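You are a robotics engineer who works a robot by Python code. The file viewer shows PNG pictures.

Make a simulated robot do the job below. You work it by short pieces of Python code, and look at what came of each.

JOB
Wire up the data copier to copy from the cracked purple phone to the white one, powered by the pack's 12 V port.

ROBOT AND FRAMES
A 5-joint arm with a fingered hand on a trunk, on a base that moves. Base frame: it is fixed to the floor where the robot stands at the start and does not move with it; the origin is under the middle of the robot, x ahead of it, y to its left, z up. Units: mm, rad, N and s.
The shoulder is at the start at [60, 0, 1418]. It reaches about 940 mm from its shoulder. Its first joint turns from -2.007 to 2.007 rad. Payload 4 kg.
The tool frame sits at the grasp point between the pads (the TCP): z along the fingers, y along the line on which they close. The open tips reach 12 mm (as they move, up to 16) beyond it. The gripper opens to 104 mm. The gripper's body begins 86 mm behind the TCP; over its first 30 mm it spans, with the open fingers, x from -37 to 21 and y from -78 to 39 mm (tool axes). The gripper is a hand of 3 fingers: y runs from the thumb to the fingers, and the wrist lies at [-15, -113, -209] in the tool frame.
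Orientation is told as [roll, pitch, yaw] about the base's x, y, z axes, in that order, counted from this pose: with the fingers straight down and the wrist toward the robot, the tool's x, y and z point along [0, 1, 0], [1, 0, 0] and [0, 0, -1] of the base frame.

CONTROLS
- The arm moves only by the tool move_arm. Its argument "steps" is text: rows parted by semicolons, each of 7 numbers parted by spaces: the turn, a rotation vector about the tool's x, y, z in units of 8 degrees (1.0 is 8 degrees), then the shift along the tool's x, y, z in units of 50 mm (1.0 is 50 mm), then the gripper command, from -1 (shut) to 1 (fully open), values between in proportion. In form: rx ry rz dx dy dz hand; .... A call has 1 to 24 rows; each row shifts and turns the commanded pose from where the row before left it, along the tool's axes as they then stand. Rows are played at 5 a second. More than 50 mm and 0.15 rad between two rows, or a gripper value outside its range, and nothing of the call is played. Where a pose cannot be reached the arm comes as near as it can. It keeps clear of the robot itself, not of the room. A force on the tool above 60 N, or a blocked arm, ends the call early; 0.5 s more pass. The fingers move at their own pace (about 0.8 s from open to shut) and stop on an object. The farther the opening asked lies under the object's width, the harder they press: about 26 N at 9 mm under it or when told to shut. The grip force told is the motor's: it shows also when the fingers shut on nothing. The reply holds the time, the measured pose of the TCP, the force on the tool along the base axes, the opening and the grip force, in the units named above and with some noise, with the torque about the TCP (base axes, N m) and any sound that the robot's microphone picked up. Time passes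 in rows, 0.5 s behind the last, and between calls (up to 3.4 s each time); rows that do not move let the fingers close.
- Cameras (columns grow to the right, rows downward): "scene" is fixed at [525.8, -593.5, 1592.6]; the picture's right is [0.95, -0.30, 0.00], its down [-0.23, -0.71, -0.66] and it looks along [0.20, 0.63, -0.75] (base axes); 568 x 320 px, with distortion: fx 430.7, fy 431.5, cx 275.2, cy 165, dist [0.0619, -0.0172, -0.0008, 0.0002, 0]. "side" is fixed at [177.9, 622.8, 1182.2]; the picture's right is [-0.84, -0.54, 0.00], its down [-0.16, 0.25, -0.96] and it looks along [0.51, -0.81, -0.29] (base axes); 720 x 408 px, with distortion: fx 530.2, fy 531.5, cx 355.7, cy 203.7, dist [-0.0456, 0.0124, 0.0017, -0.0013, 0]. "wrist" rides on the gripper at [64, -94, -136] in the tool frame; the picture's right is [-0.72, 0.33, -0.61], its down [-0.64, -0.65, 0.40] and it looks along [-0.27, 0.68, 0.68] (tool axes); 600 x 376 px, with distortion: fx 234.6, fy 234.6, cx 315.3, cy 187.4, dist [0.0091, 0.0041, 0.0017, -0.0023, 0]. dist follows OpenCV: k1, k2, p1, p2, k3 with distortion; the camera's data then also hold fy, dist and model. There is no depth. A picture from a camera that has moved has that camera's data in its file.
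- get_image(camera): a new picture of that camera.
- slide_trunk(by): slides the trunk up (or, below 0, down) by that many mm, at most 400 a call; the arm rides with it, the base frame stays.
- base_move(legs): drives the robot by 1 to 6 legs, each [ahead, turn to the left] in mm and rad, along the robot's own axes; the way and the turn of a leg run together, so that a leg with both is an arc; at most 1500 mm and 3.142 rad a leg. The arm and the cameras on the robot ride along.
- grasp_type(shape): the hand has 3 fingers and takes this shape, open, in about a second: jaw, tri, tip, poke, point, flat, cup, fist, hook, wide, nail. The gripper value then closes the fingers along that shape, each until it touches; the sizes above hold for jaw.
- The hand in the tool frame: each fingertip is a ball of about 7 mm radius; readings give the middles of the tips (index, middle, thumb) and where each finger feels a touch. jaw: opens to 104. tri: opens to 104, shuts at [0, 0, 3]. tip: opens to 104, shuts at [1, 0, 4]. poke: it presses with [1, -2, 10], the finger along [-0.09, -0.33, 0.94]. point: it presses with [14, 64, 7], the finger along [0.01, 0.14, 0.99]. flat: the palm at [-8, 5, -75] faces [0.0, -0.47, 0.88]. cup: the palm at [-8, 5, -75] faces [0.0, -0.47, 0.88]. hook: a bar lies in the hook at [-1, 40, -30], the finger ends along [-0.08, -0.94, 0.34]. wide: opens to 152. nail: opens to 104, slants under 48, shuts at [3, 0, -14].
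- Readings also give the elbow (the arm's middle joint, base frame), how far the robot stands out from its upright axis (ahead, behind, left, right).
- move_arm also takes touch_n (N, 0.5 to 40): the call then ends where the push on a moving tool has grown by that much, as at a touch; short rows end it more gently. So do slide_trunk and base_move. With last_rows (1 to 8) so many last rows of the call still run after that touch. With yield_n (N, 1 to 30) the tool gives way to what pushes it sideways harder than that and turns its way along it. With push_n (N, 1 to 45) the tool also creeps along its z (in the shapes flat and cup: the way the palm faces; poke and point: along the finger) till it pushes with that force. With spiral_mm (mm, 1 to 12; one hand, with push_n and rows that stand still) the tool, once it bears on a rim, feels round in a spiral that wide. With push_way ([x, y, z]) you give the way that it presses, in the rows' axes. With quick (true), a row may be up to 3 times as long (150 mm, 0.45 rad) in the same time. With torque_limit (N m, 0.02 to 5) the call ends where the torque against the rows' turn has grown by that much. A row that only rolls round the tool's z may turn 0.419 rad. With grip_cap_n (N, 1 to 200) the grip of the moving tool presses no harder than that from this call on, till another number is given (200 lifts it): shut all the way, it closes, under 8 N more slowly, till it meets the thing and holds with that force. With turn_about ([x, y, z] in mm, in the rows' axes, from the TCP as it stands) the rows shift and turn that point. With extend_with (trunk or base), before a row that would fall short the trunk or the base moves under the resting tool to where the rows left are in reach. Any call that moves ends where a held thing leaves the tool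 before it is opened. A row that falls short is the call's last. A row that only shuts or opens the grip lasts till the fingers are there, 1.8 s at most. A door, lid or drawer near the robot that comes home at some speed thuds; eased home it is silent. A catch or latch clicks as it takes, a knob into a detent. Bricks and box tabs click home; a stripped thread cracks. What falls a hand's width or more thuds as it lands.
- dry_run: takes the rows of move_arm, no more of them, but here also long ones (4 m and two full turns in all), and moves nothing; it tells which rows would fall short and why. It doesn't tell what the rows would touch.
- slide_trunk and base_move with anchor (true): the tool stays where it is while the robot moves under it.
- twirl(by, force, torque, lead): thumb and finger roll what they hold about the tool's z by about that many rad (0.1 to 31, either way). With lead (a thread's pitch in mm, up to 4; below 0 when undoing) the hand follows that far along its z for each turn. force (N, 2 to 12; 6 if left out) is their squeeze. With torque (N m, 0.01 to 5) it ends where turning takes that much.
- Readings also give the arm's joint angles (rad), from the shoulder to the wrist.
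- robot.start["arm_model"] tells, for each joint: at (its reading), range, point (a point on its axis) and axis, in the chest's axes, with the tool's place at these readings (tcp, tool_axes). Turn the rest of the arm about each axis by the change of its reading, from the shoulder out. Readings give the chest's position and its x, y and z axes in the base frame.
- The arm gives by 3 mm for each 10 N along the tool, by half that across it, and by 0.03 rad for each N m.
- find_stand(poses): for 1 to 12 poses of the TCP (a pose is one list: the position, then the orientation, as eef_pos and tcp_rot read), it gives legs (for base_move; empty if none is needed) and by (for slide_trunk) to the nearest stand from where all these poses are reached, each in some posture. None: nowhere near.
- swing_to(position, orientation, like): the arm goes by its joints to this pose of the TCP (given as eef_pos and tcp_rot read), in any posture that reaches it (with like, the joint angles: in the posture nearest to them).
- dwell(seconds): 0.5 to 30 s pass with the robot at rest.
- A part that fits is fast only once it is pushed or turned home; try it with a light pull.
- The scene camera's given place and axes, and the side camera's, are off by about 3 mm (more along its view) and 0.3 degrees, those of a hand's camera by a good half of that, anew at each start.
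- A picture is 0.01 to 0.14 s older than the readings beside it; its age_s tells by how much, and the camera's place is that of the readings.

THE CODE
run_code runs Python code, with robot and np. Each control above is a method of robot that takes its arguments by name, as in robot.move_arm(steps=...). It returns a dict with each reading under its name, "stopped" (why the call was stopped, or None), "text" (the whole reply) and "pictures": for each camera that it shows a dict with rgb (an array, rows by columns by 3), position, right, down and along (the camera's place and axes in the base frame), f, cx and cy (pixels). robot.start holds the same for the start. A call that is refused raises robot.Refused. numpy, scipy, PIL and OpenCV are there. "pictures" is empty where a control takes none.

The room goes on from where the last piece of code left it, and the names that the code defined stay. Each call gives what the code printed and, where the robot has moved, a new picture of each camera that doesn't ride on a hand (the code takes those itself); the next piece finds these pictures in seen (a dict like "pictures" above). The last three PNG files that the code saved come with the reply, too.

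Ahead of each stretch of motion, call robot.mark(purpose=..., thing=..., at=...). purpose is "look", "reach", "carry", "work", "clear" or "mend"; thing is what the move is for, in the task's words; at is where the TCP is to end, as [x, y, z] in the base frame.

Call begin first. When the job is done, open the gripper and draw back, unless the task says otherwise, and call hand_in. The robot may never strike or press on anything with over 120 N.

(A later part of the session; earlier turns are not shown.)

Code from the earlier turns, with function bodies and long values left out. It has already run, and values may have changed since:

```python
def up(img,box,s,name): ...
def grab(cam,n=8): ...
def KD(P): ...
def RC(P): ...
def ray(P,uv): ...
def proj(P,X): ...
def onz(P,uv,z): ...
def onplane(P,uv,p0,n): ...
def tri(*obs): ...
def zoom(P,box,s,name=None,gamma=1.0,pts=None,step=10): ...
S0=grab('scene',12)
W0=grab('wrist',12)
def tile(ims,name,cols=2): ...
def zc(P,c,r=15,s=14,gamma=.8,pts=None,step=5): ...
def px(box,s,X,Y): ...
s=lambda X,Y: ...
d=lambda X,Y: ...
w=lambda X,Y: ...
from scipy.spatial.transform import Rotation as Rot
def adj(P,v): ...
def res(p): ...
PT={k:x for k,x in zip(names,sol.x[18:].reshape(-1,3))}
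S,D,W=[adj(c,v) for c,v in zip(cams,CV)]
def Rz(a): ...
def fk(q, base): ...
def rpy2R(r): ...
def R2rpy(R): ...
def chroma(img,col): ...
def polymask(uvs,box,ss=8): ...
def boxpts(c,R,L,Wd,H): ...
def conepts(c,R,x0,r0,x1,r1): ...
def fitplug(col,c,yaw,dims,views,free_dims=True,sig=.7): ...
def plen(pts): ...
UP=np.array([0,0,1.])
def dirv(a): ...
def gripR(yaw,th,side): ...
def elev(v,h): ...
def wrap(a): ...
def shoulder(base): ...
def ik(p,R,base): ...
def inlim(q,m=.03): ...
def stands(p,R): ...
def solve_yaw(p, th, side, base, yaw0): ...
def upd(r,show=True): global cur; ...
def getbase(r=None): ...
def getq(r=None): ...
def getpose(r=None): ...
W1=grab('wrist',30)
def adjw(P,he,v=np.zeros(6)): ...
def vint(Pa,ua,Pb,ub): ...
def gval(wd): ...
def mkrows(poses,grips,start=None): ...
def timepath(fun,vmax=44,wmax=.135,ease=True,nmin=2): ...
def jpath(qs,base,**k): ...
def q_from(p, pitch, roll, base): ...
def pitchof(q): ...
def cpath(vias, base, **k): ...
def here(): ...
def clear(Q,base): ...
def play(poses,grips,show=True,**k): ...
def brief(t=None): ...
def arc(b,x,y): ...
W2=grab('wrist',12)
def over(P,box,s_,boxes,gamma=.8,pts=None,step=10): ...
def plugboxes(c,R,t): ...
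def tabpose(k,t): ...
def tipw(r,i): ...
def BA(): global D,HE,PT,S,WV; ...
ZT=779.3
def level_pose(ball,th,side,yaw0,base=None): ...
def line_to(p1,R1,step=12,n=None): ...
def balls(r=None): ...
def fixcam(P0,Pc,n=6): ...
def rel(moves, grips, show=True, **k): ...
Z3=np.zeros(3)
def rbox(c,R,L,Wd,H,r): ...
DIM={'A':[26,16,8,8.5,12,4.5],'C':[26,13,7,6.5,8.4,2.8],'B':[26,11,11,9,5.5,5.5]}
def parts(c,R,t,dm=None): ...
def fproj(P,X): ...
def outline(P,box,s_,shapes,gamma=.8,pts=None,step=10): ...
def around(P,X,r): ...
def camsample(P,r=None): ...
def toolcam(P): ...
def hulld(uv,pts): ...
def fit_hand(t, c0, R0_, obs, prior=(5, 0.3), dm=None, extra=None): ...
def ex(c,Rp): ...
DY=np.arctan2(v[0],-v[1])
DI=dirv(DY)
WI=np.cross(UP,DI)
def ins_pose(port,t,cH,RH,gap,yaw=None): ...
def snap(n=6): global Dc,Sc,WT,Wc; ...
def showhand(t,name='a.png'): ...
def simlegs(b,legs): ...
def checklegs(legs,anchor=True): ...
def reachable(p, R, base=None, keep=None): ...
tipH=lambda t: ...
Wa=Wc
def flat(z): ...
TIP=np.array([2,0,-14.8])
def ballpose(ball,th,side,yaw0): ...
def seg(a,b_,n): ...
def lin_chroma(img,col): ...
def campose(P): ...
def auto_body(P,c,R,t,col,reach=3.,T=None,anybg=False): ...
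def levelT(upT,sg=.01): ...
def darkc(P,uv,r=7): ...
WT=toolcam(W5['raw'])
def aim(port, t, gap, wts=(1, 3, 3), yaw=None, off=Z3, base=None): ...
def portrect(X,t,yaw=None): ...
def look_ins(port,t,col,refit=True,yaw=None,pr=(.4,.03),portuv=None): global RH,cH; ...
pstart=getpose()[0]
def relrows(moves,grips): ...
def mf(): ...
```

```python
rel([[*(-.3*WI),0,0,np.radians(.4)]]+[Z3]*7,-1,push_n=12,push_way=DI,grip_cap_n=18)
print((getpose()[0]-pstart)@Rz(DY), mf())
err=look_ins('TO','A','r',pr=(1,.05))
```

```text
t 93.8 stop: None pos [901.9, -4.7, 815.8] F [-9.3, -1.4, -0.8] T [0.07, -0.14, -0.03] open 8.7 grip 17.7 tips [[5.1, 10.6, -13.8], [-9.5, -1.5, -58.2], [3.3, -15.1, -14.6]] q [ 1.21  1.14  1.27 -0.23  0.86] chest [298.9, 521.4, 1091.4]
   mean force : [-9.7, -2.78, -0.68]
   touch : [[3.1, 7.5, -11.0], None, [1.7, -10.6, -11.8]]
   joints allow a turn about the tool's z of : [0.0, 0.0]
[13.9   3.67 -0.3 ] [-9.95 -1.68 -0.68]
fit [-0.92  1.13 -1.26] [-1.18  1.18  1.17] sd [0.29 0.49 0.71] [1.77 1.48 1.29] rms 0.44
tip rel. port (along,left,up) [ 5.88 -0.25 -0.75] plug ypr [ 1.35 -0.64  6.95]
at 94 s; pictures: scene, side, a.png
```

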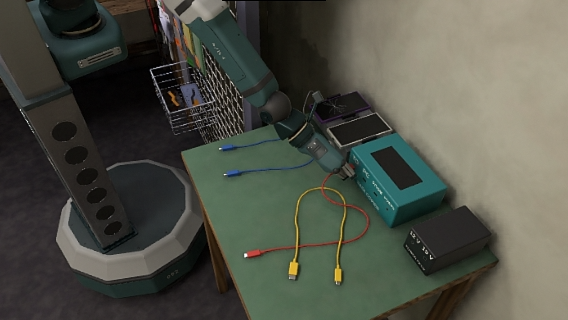

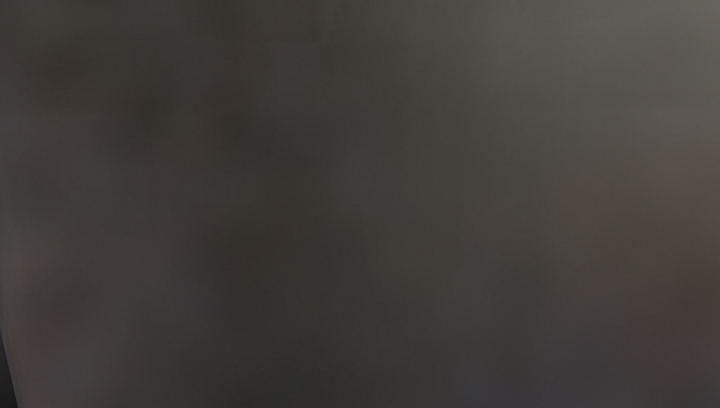

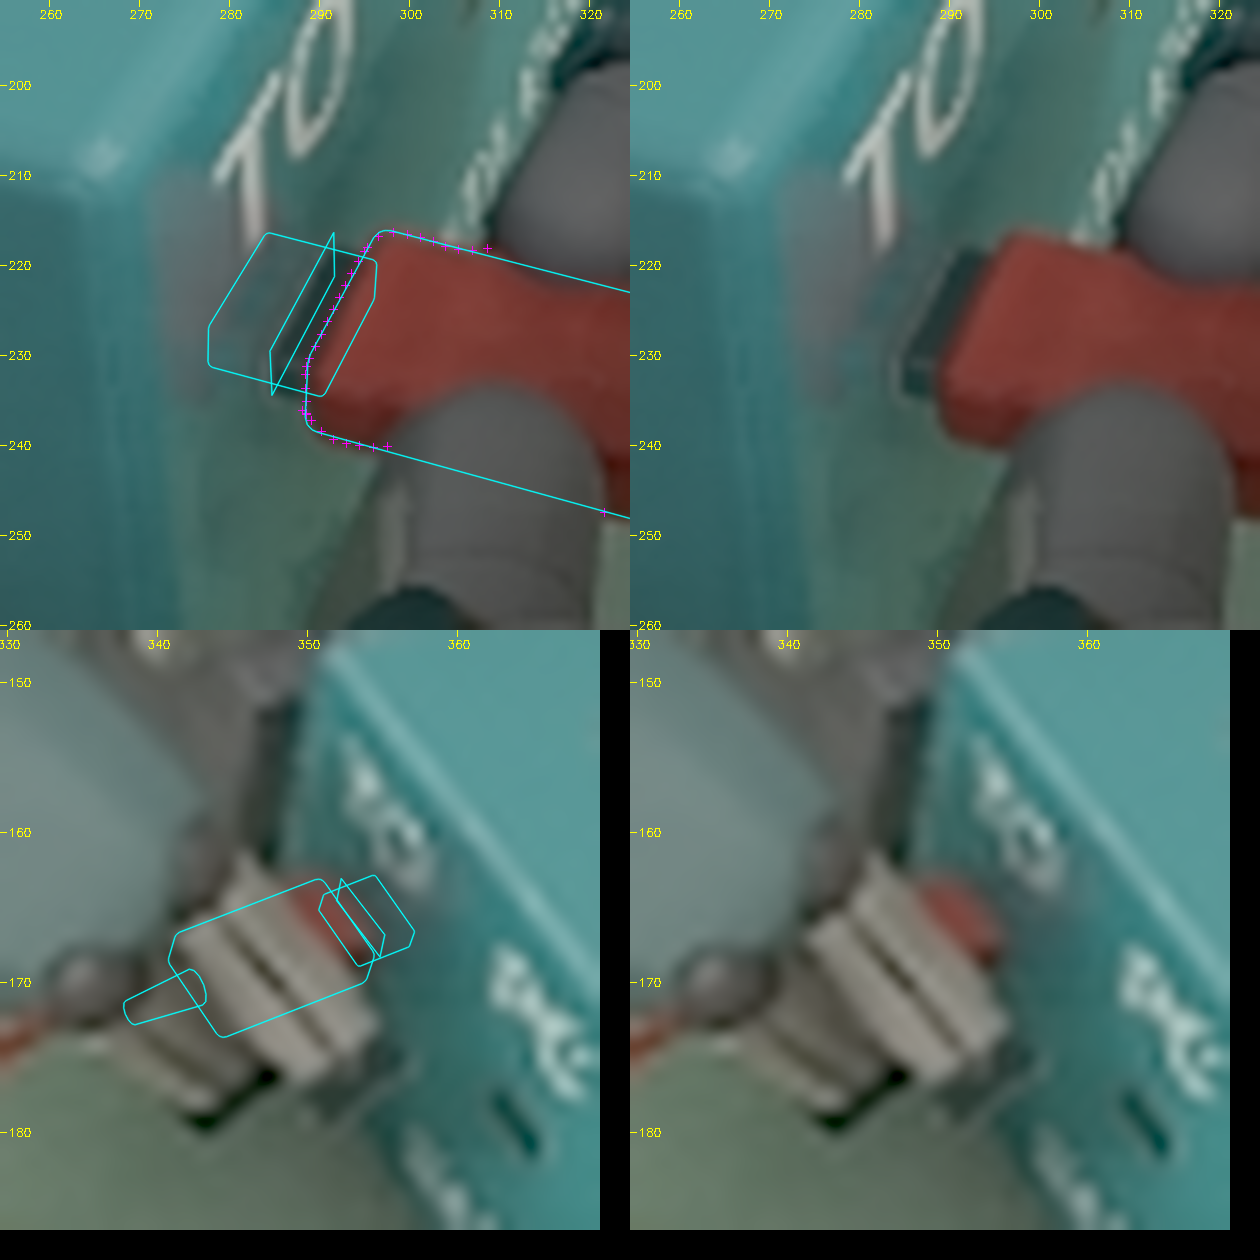

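```python
rel([[*(-.4*WI),0,0,np.radians(.4)]]+[Z3]*8,-1,push_n=16,push_way=DI,grip_cap_n=24)
print((getpose()[0]-pstart)@Rz(DY), mf())
err=look_ins('TO','A','r',pr=(1,.05))
```

```text
t 96.0 stop: None pos [906.4, -3.7, 816.5] F [-16.4, -2.8, 0.1] T [0.06, -0.19, 0.04] open 8.2 grip 23.7 tips [[3.0, 10.8, -12.8], [-9.5, -1.5, -58.2], [3.3, -15.1, -14.6]] q [ 1.2   1.15  1.25 -0.22  0.86] chest [297.5, 521.7, 1091.7]
   mean force : [-13.5, -2.22, -0.34]
   touch : [[0.5, 6.2, -9.6], None, [0.9, -10.2, -10.7]]
   joints allow a turn about the tool's z of : [0.0, 0.0]
   heard : snap
[18.48  4.16  0.4 ] [-13.66  -0.7   -0.34]
fit [-1.55  0.58 -0.  ] [ 2.36 -0.4   0.35] sd [0.29 0.44 0.63] [1.5  1.25 1.15] rms 0.73
tip rel. port (along,left,up) [ 8.96 -0.35 -1.74] plug ypr [ 1.93 -1.21  9.47]
at 96 s; pictures: scene, side, a.png
```

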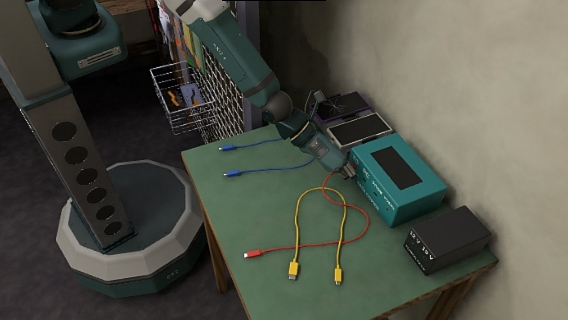

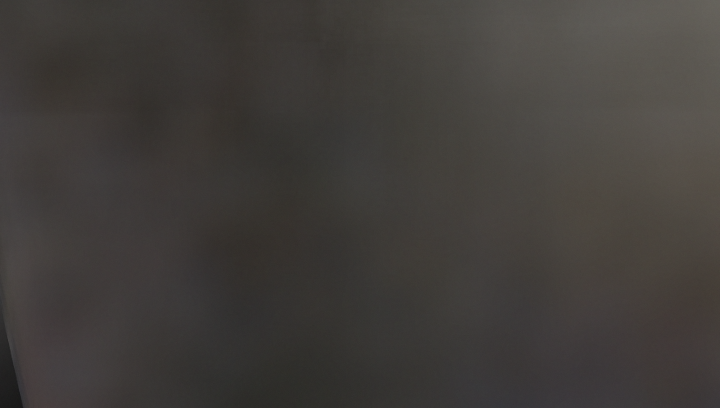

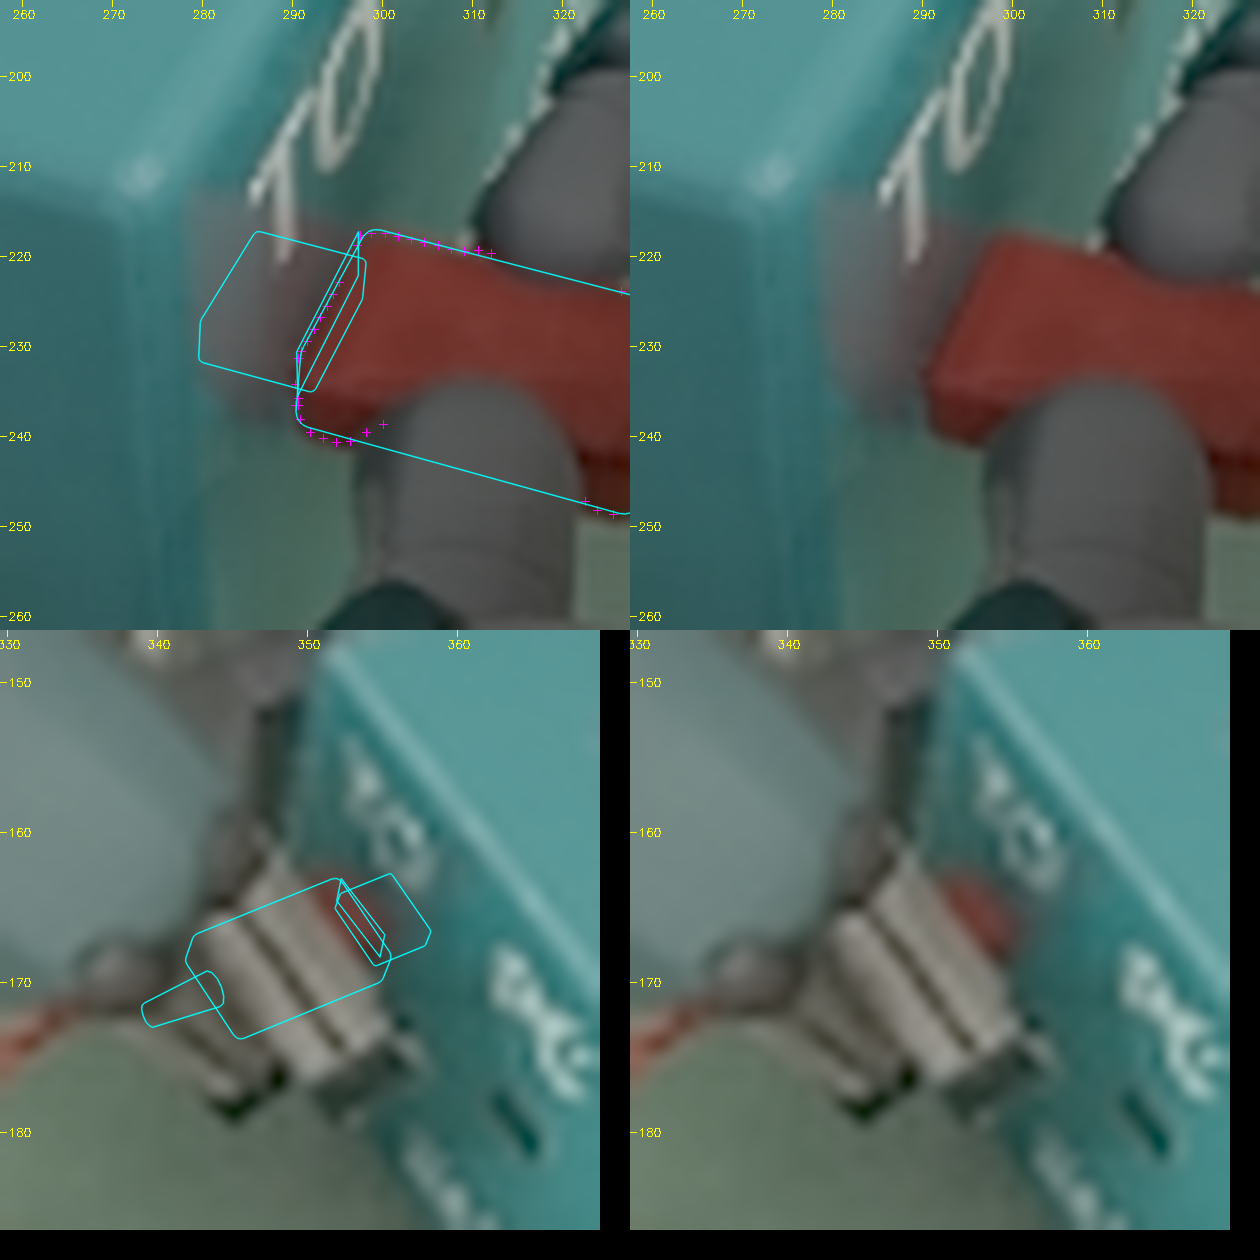

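```python
rel([-2*DI,-2*DI,-.6*DI]+[Z3]*4,-1,push_n=2.5,push_way=-DI,grip_cap_n=12)
print((getpose()[0]-pstart)@Rz(DY), mf())
err=look_ins('TO','A','r',pr=(1,.05))
```

```text
t 96.9 stop: None pos [905.8, -4.8, 816.6] F [-3.6, -5.4, -1.1] T [0.04, -0.05, 0.0] open 8.3 grip 12.9 tips [[4.3, 10.8, -12.2], [-8.4, -2.6, -59.1], [3.3, -15.3, -13.9]] q [ 1.21  1.14  1.27 -0.22  0.85] chest [298.9, 520.6, 1090.9]
   touch : [[5.1, 6.7, -11.1], None, [3.2, -10.1, -12.9]]
   out of reach, approached as far as the arm can : row 2 (row 2: the arm can't take that pose from this posture; short by 2.0 mm and 0.0 rad)
   joints allow a turn about the tool's z of : [0.0, 0.0]
[17.76  3.14  0.5 ] [-4.18 -4.96 -1.1 ]
fit [1.88 0.14 0.8 ] [-1.52 -0.37  1.39] sd [0.49 0.55 0.71] [1.67 1.88 2.04] rms 0.67
tip rel. port (along,left,up) [ 9.32 -2.14 -0.97] plug ypr [ 3.35 -1.43  7.77]
at 97 s; pictures: scene, side, a.png
```

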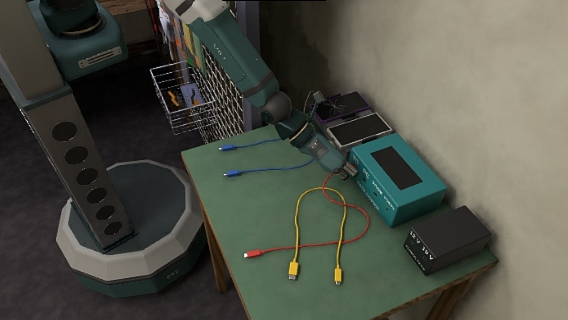

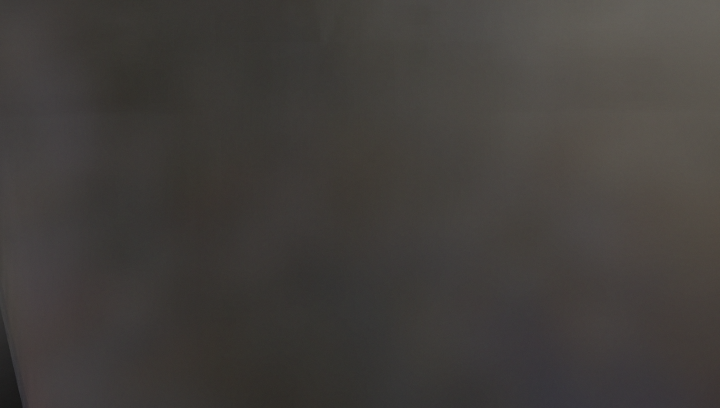

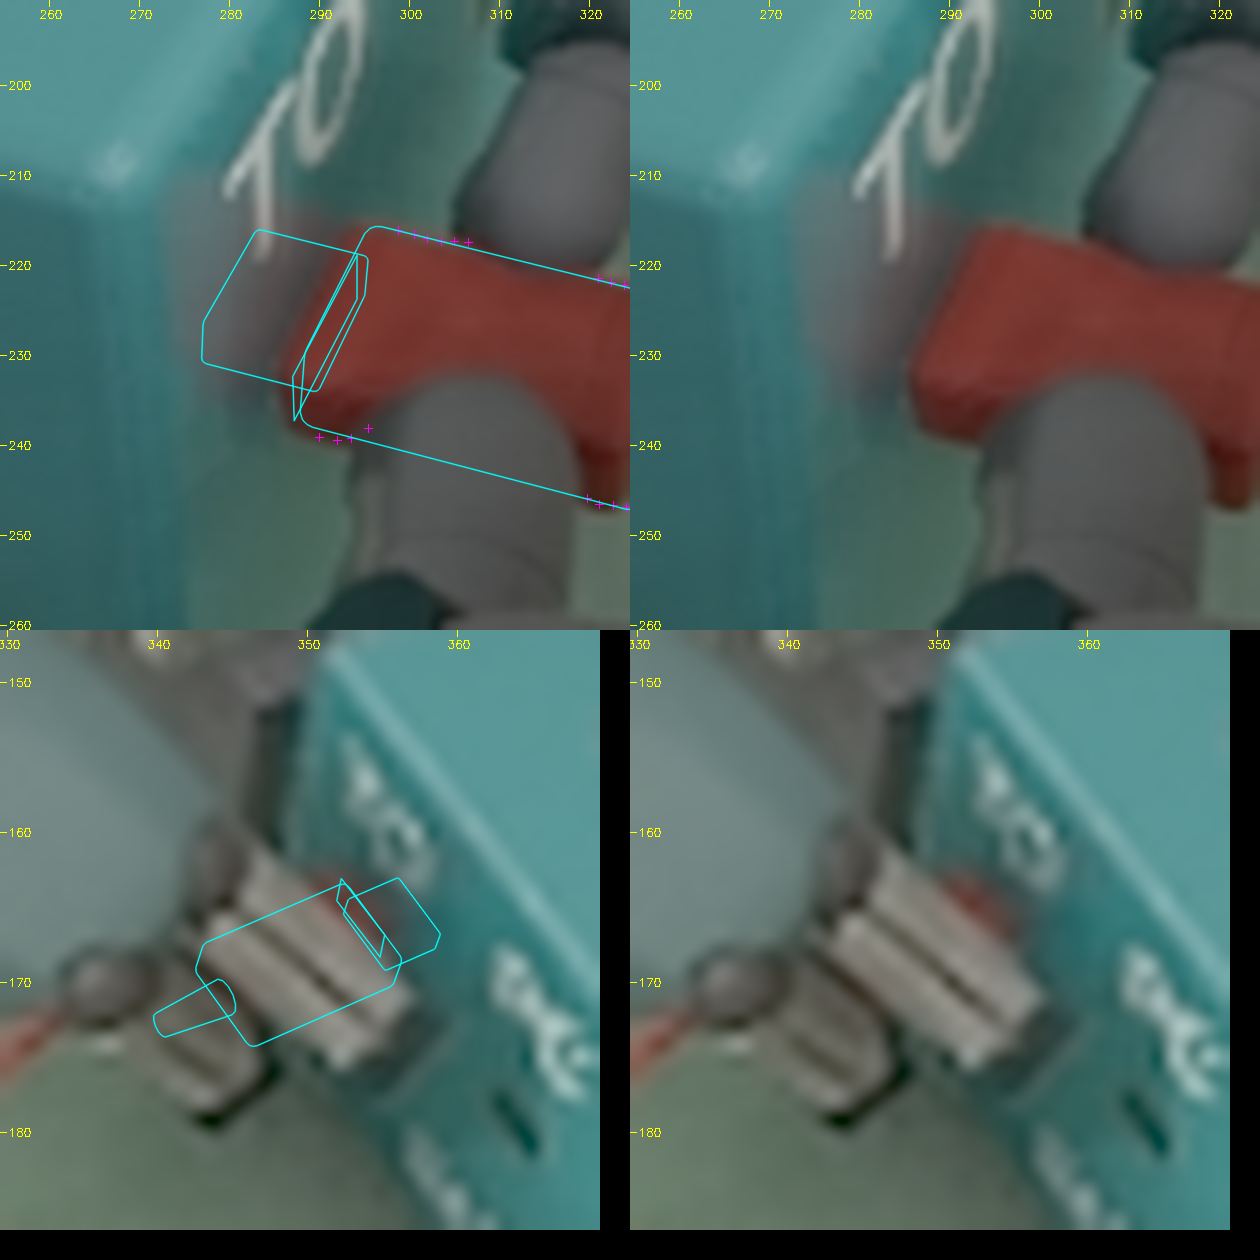

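```python
rel([[*(-1.0*WI-1.2*DI),0,0,np.radians(-.5)],-1.0*DI,Z3,Z3,Z3],-1)
print((getpose()[0]-pstart)@Rz(DY), mf())
snap(8); tile([zoom(WT,(265,195,335,265),9,gamma=.6)],'a.png',1)
```

```text
t 98.3 stop: None pos [902.1, -6.4, 816.1] F [3.0, -0.4, -1.3] T [0.04, 0.02, -0.09] open 7.8 grip 11.9 tips [[8.1, 10.0, -12.5], [-8.4, -2.6, -59.1], [5.5, -15.7, -13.5]] q [ 1.21  1.14  1.27 -0.22  0.85] chest [299.3, 520.8, 1090.9]
   mean force : [2.86, -1.38, -1.57]
   touch : [[9.4, 6.0, -9.3], None, [5.4, -10.6, -13.3]]
   joints allow a turn about the tool's z of : [0.0, 0.0]
[13.91  1.96  0.  ] [ 2.69 -1.69 -1.57]
at 98 s; pictures: scene, side, a.png
```

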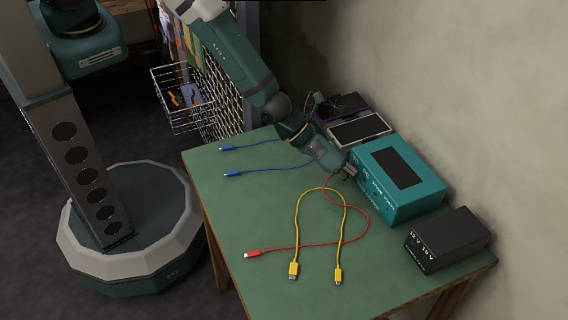

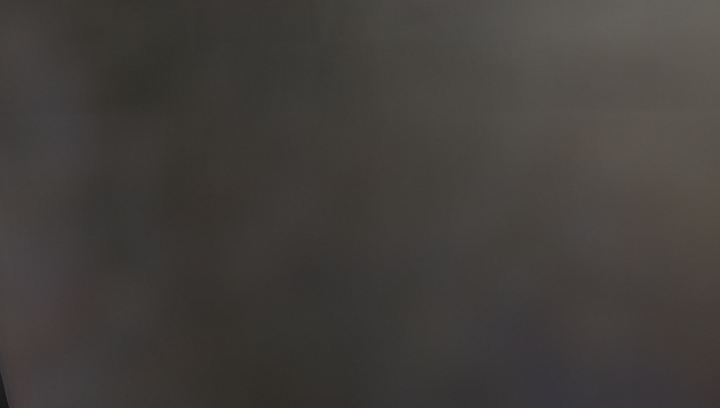

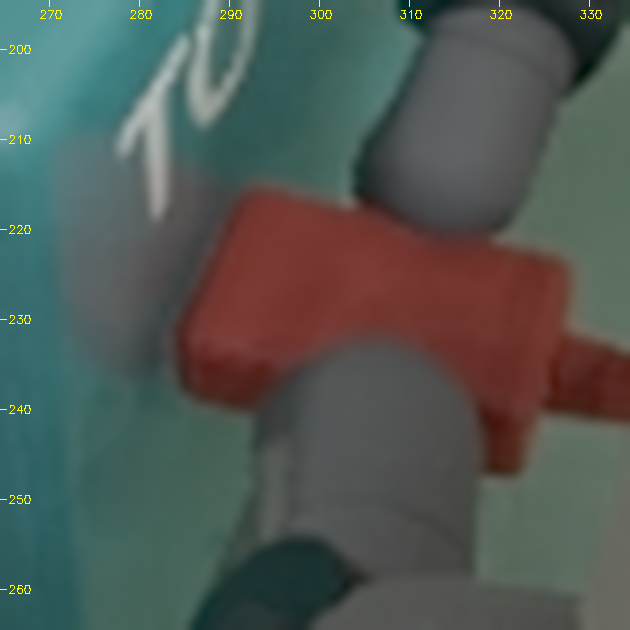

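```python
robot.mark(purpose='clear',thing='red cable, A plug',at=[700,-10,900])
rel([.8*DI,Z3,Z3],gval(32),show=False); print(cur['contact_force'],cur['opening'],cur.get('touch'))
b=getbase(); h=here()
poses,Q=cpath([h,(h[0]+[-12,0,28],h[1],h[2]),(np.array([790,-15,885]),-1.15,.2),(np.array([690,-5,890]),-np.pi/2,-.5)],b,vmax=35)
print(len(poses),clear(Q,b),fk(Q[-1],b)[2][3])
play(poses,gval(32))
snap(8); zoom(Sc,(200,110,420,310),6,'a.png',.8,step=20); zoom(Wc,(0,0,600,376),2.4,'c.png',.7,step=40);
```

```text
[-0.7, 0.1, 0.2] 32.4 None
14 (38, 'lim', array([0.56, 1.26, 0.62, 0.7 , 2.15])) [ 713.33  -35.55 1125.38]
t 103.3 stop: None pos [688.9, -6.2, 888.9] F [-0.1, 0.6, -0.3] T [0.0, -0.03, 0.03] open 32.4 grip 0.0 tips [[2.1, 23.0, -13.8], [-8.8, -3.5, -48.0], [2.4, -24.3, -14.6]] q [ 1.39  1.19  0.65  1.3  -0.5 ] chest [298.9, 521.0, 1090.9]
   joints allow a turn about the tool's z of : [0.0, 0.0]
   err [-1.1 -1.2 -1.1] [-0.04  0.11  0.07]
at 103 s; pictures: scene, side, a.png, c.png
```

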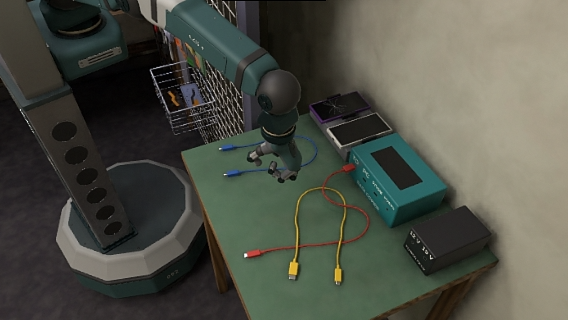

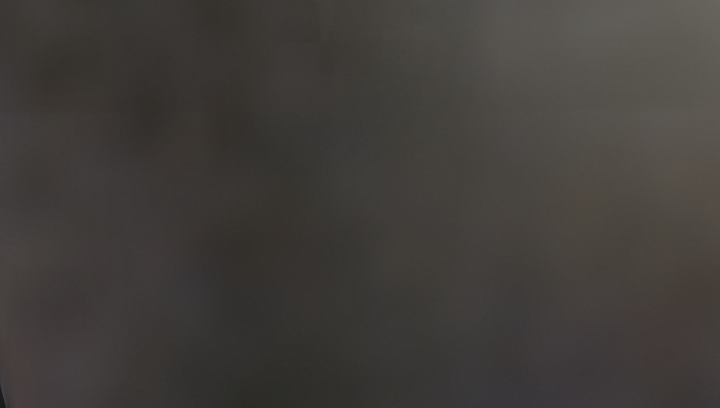

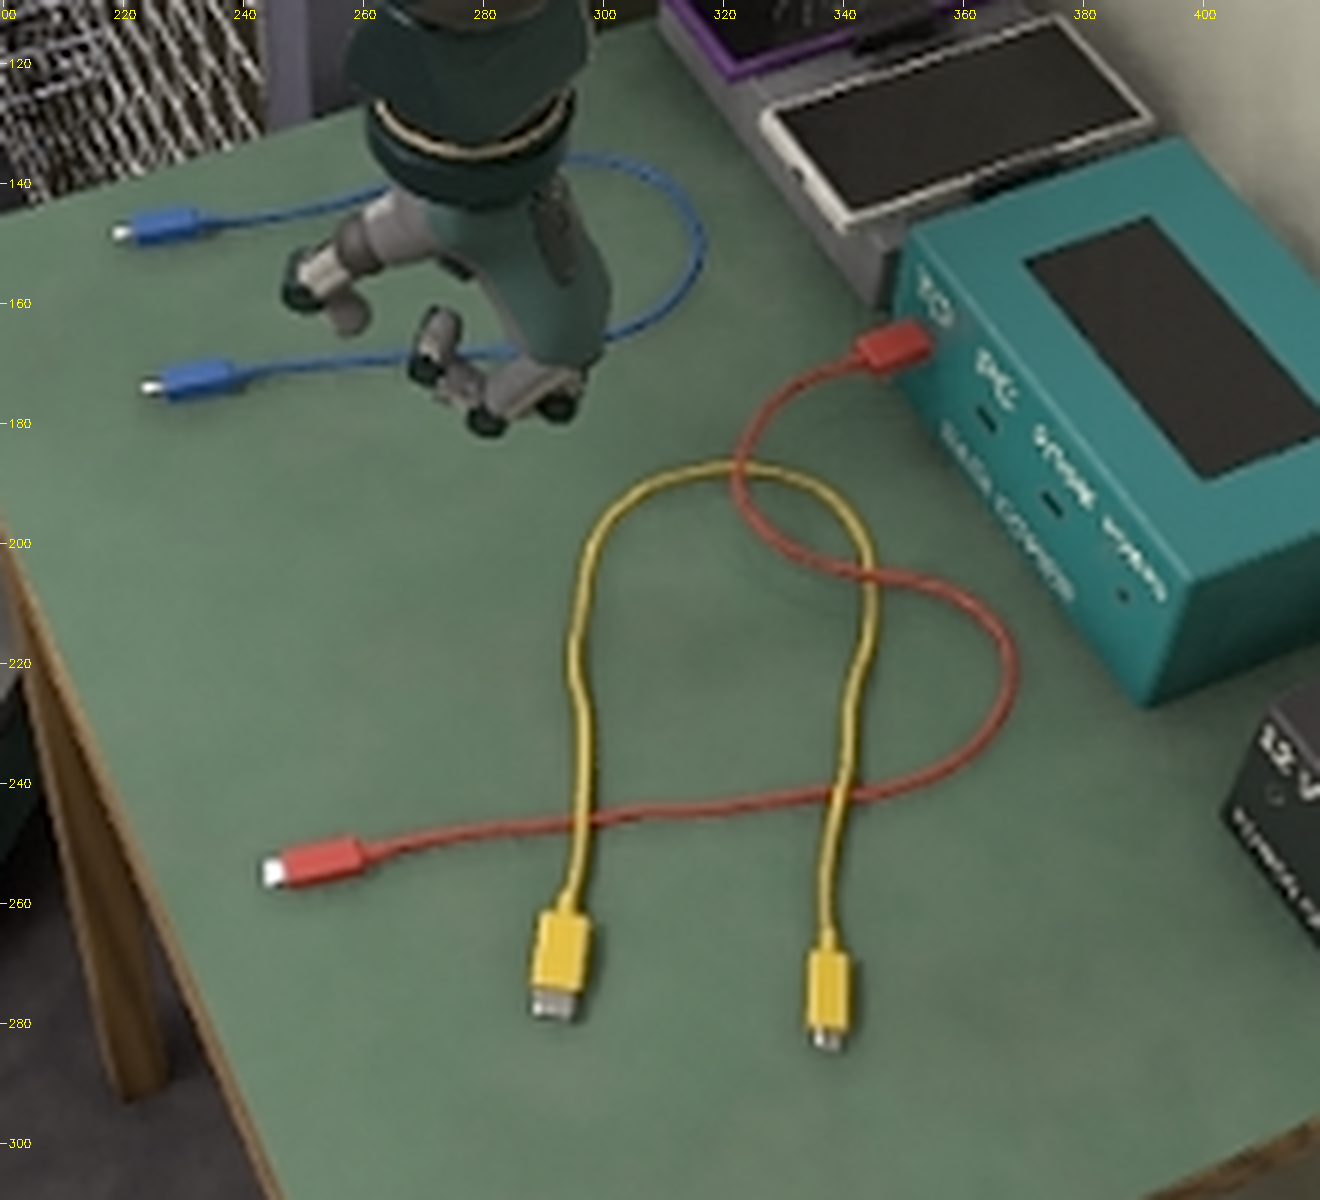

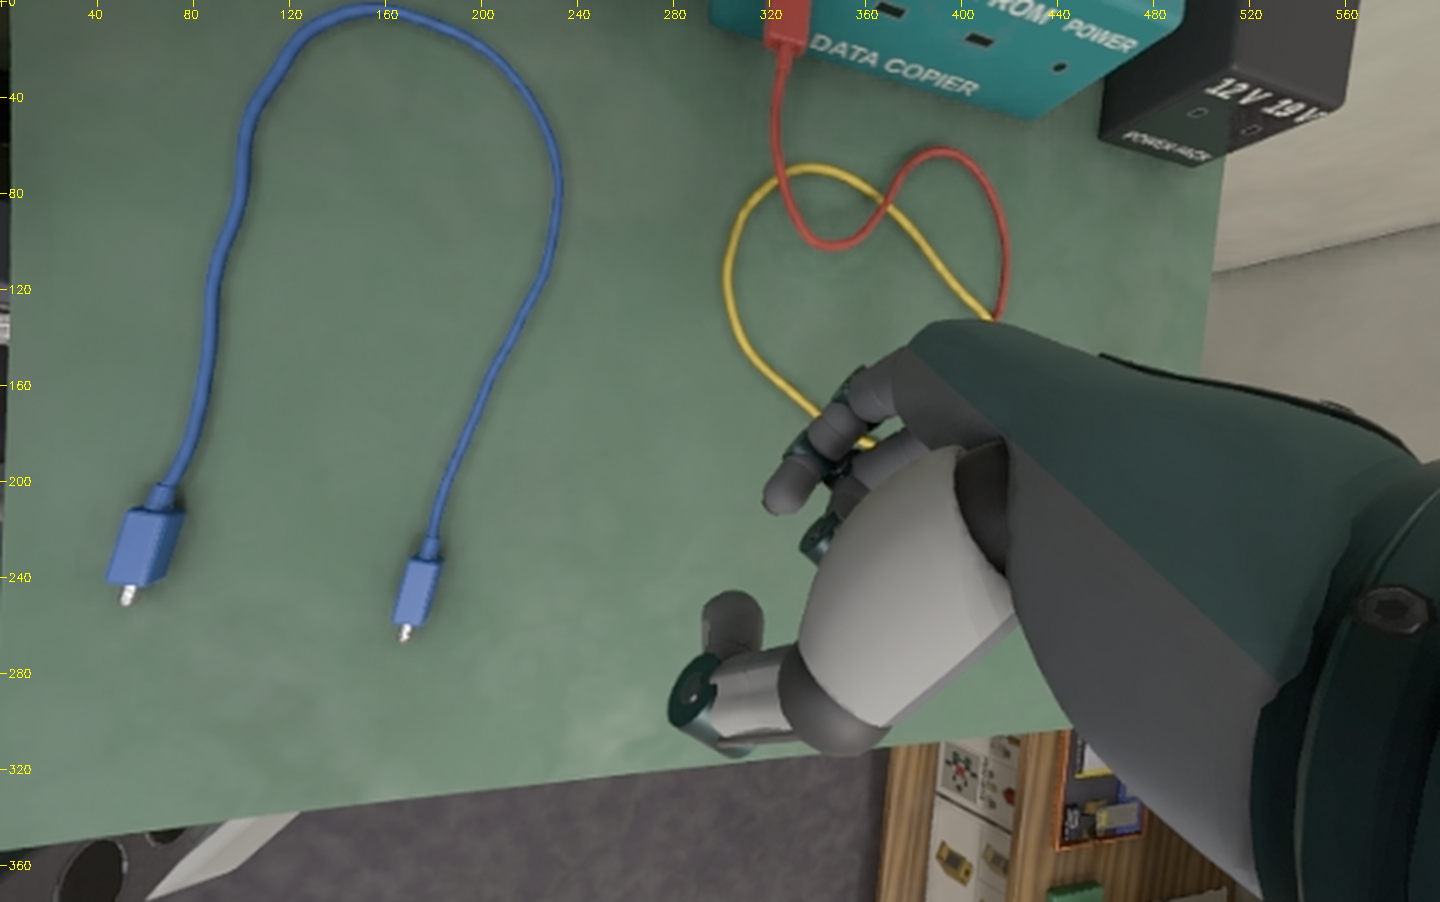

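```python
W6=Wc
print('mast',[(onz(S,u,250)-[268.5,329.2,0]).round() for u in [(113,284),(75,296),(109,220)]])
tile([zoom(S0,(140,50,230,145),7,gamma=.6),zoom(W2,(345,70,430,150),8,gamma=.6)],'a.png',2)
cy=np.array([*PT['yC'][:2],ZT+9]); yawC=np.radians(-110)
for bb in [(299,521,-1.69,1090),(299,521,-1.69,1030),(294,481,-1.69,1090),(299,521,-1.05,1090)]:
  for th in(48,52):
    R=gripR(yawC,np.radians(th),1); p,R,e=reachable(cy-R@TIP,R,bb,TIP); q=ik(p,R,bb)[0]
    print(bb,th,'mismatch',round(e),q,'cam z',(p+R@[64,-94,-136])[2]-ZT)
for bb in [(270,-275,-1.0,1090),(280,-290,-1.0,1090),(280,-290,-.8,1090)]:
  for th in(48,52,58):
    R=gripR(DY,np.radians(th),1); p,R,e=reachable(PT['purple']-22*DI+4*UP-R@TIP,R,bb,TIP); q=ik(p,R,bb)[0]
    print(bb,th,'yaw err',round(e,1),q)
# bench and stool with the refined cameras
W0c,W1c=WV[id(W0)],WV[id(W1)]
print('bench leg foot',onz(W0c,(202,370),0),'stool foot',onz(W0c,(166,378),0),'table leg',onz(W0c,(112,363),0),onz(W0c,(124.5,360),0))
print('bench top corner',tri((W1c,w(953,667)),(Wa,w(1253,221))),tri((D,d(976,432)),(Wa,w(1253,221))))
```

```text
mast [array([ -48., -122.,  250.]), array([-166., -126.,  250.]), array([-45., 145., 250.])]
(299, 521, -1.69, 1090) 48 mismatch 11 [-0.75  1.55  0.5   0.09 -1.07] cam z 44.02365031109514
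(299, 521, -1.69, 1090) 52 mismatch 12 [-0.75  1.52  0.59 -0.02 -1.13] cam z 34.76150408585295
(299, 521, -1.69, 1030) 48 mismatch 11 [-0.75  1.37  0.67  0.09 -1.07] cam z 44.02365031109514
(299, 521, -1.69, 1030) 52 mismatch 12 [-0.75  1.35  0.74 -0.01 -1.13] cam z 34.76150408585295
(294, 481, -1.69, 1090) 48 mismatch 13 [-0.78  1.37  0.86 -0.1  -1.07] cam z 44.02365031109525
(294, 481, -1.69, 1090) 52 mismatch 14 [-0.78  1.37  0.9  -0.18 -1.13] cam z 34.76150408585295
(299, 521, -1.05, 1090) 48 mismatch 8 [-0.07  1.45  0.71 -0.02 -1.07] cam z 44.02365031109514
(299, 521, -1.05, 1090) 52 mismatch 10 [-0.07  1.44  0.76 -0.11 -1.13] cam z 34.76150408585295
(270, -275, -1.0, 1090) 48 yaw err -8.3 [-1.76  1.13  1.24 -0.24 -1.07]
(270, -275, -1.0, 1090) 52 yaw err -6.5 [-1.76  1.14  1.27 -0.32 -1.13]
(270, -275, -1.0, 1090) 58 yaw err -4.2 [-1.76  1.15  1.31 -0.44 -1.21]
(280, -290, -1.0, 1090) 48 yaw err -7.0 [-1.78  1.14  1.22 -0.23 -1.07]
(280, -290, -1.0, 1090) 52 yaw err -5.2 [-1.78  1.14  1.25 -0.31 -1.13]
(280, -290, -1.0, 1090) 58 yaw err -2.9 [-1.79  1.15  1.29 -0.44 -1.21]
(280, -290, -0.8, 1090) 48 yaw err -6.9 [-1.58  1.11  1.29 -0.27 -1.07]
(280, -290, -0.8, 1090) 52 yaw err -5.1 [-1.59  1.11  1.32 -0.35 -1.13]
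(280, -290, -0.8, 1090) 58 yaw err -2.8 [-1.59  1.13  1.35 -0.47 -1.21]
bench leg foot [ 521.03 -596.86    0.  ] stool foot [ 527.93 -471.64    0.  ] table leg [ 609.92 -316.38    0.  ] [ 610.91 -348.32    0.  ]
bench top corner (array([ 556.11, -568.33,  765.61]), [[2.1, -1.6], [-2.3, 4.3]]) (array([ 556.23, -572.75,  775.19]), [[-0.0, 0.4], [0.2, -0.4]])
at 103 s; pictures: a.png
```

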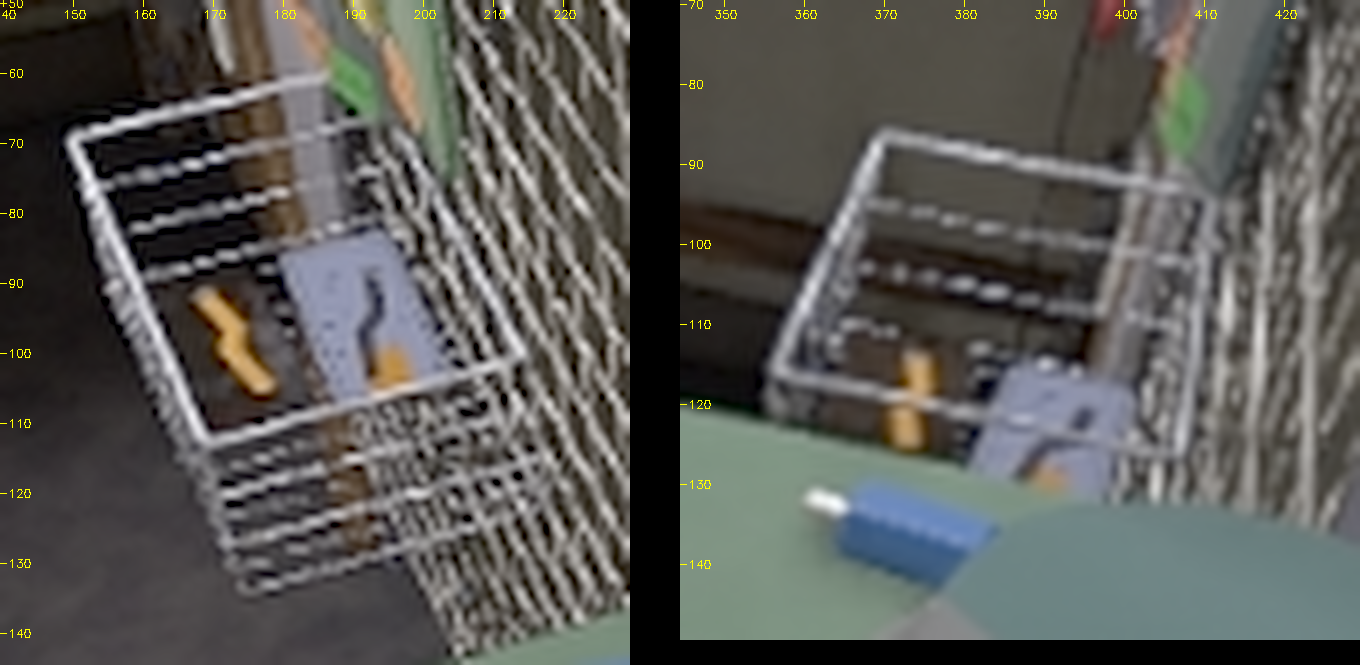

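```python
robot.mark(purpose='reach',thing='yellow cable, C plug',at=[776,-245,775])
legs=[[0,-1.72-getbase()[2]]]; checklegs(legs)
upd(robot.base_move(legs=legs,anchor=True),False); brief(); b=getbase(); print(b)
TH=np.radians(50); DIM['C']=[25.6,13,6.6,6.5,8.4,2.8]
cy=np.array([*PT['yC'][:2],ZT+9.3])-3.5*dirv(yawC)
ph=ballpose(cy+[0,0,30],TH,1,yawC); qh=ik(*ph,b)[0]; print(qh)
poses,Q=cpath([here(),(np.array([745,-130,865]),-1.05,-.85),(ph[0],pitchof(qh),qh[4])],b,vmax=40)
print(len(poses),clear(Q,b),min((p+R@[64,-94,-136])[2] for p,R in poses)-ZT)
play(poses,gval(28))
snap(10); zoom(Wc,(0,0,600,376),2.4,'c.png',.7,step=40);
```

```text
end [ 298.9   521.     -1.72 1090.9 ] shoulder [ 289.98  461.67 1091.  ] leg dist 394.0
q range [-0.85  0.97  0.72  1.1  -0.5 ] [ 1.29  1.15  1.07  1.27 -0.35] post 118
t 120.5 stop: None pos [688.3, -6.2, 889.1] F [-0.1, -0.3, 0.0] T [-0.01, -0.02, -0.02] open 32.4 grip 0.0 tips [[2.1, 23.0, -13.8], [-8.8, -3.5, -48.0], [2.4, -24.3, -14.6]] q [-0.85  1.05  0.93  1.17 -0.35] chest [299.3, 521.0, 1090.9]
(299.3, 521.0, np.float64(-1.722677775525681), 1090.9)
[-0.79  1.43  0.65  0.02 -1.1 ]
11 (154, 'lim', array([1.1 , 1.27, 0.62, 0.88, 1.9 ])) 69.71242623457556
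t 123.2 stop: None pos [778.2, -242.2, 810.4] F [-0.2, -0.3, 0.1] T [0.03, 0.0, -0.01] open 27.7 grip 0.0 tips [[2.4, 20.8, -13.8], [-9.2, -3.9, -46.9], [2.1, -21.4, -15.3]] q [-0.79  1.44  0.65  0.02 -1.1 ] chest [299.2, 521.0, 1090.9]
   joints allow a turn about the tool's z of : [0.0, 0.0]
   err [ 1.42 -0.68 -0.22] [ 0.13 -0.19 -0.12]
at 123 s; pictures: scene, side, c.png
```

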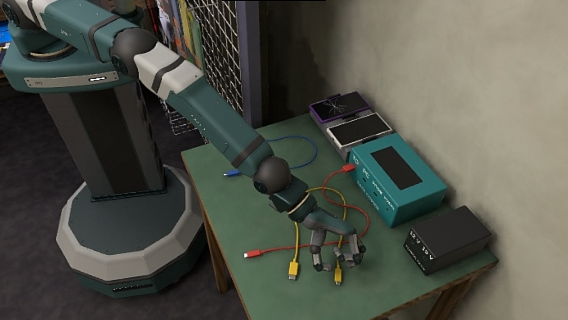

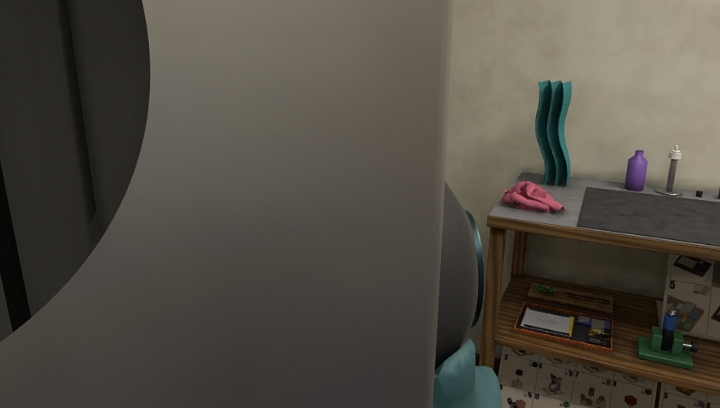

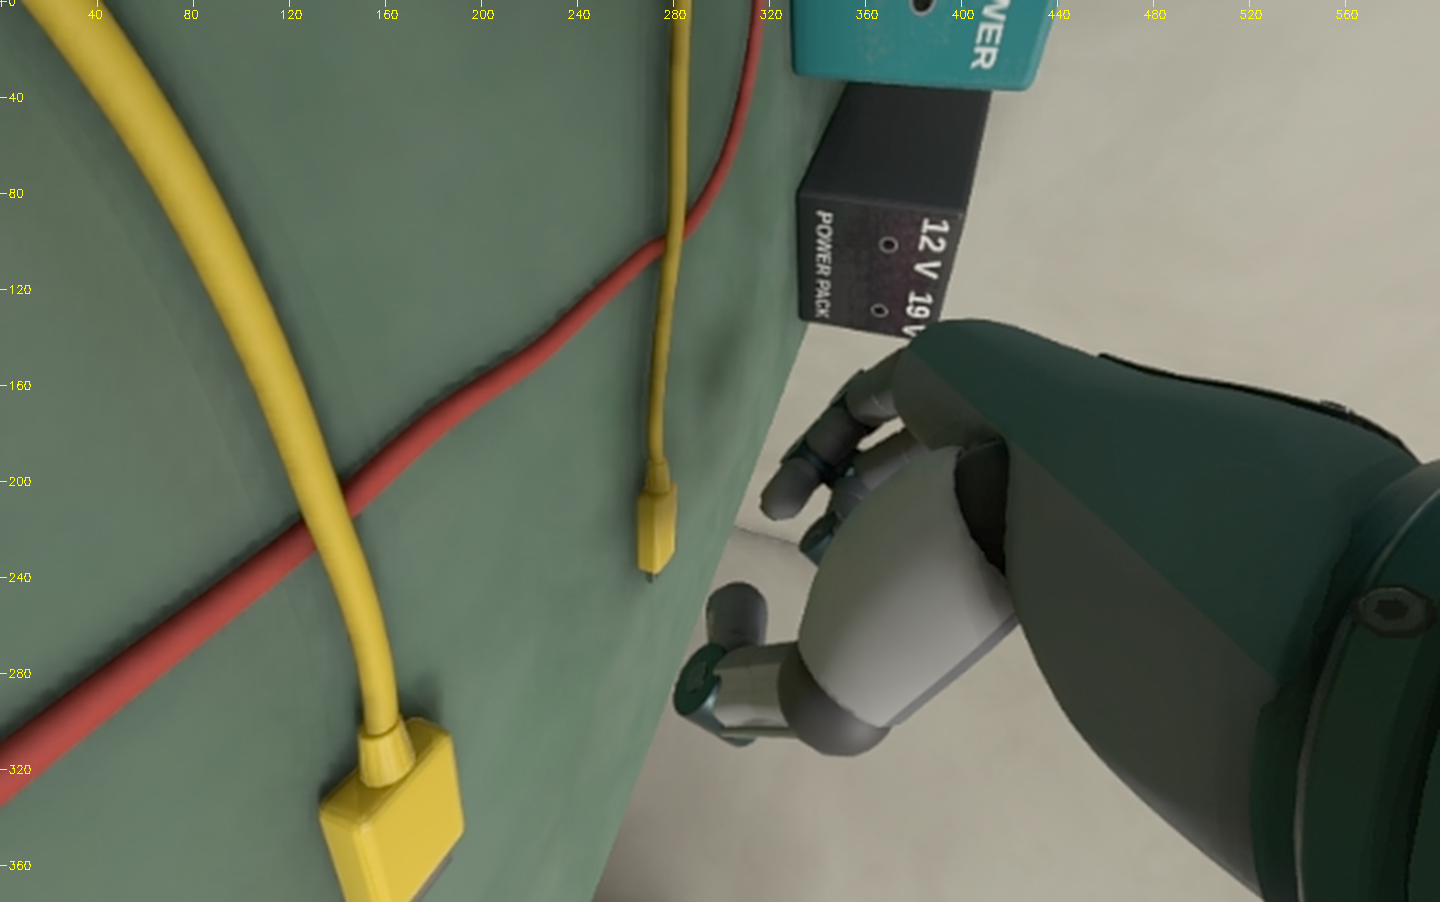

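```python
W7=Wc
c1=np.array([*PT['yC'][:2],ZT+3.3+.5]); R1=Rz(yawC)
tile([outline(Wc,around(Wc,c1,30),11,parts(c1,R1,'C'),gamma=.7,step=5),outline(Sc,around(Sc,c1,22),15,parts(c1,R1,'C'),gamma=.7,pts=fproj(Sc,np.array([tipw(cur,0),tipw(cur,2)]))),zoom(Wc,(340,85,400,145),11,gamma=.6,step=5,pts=fproj(Wc,np.array([PT['12V'],PT['19V']]))),zoom(W6,(480,28,540,68),11,gamma=.6,step=5,pts=fproj(W6,np.array([PT['12V'],PT['19V']])))],'a.png',2)
```

```text
at 123 s; pictures: a.png
```

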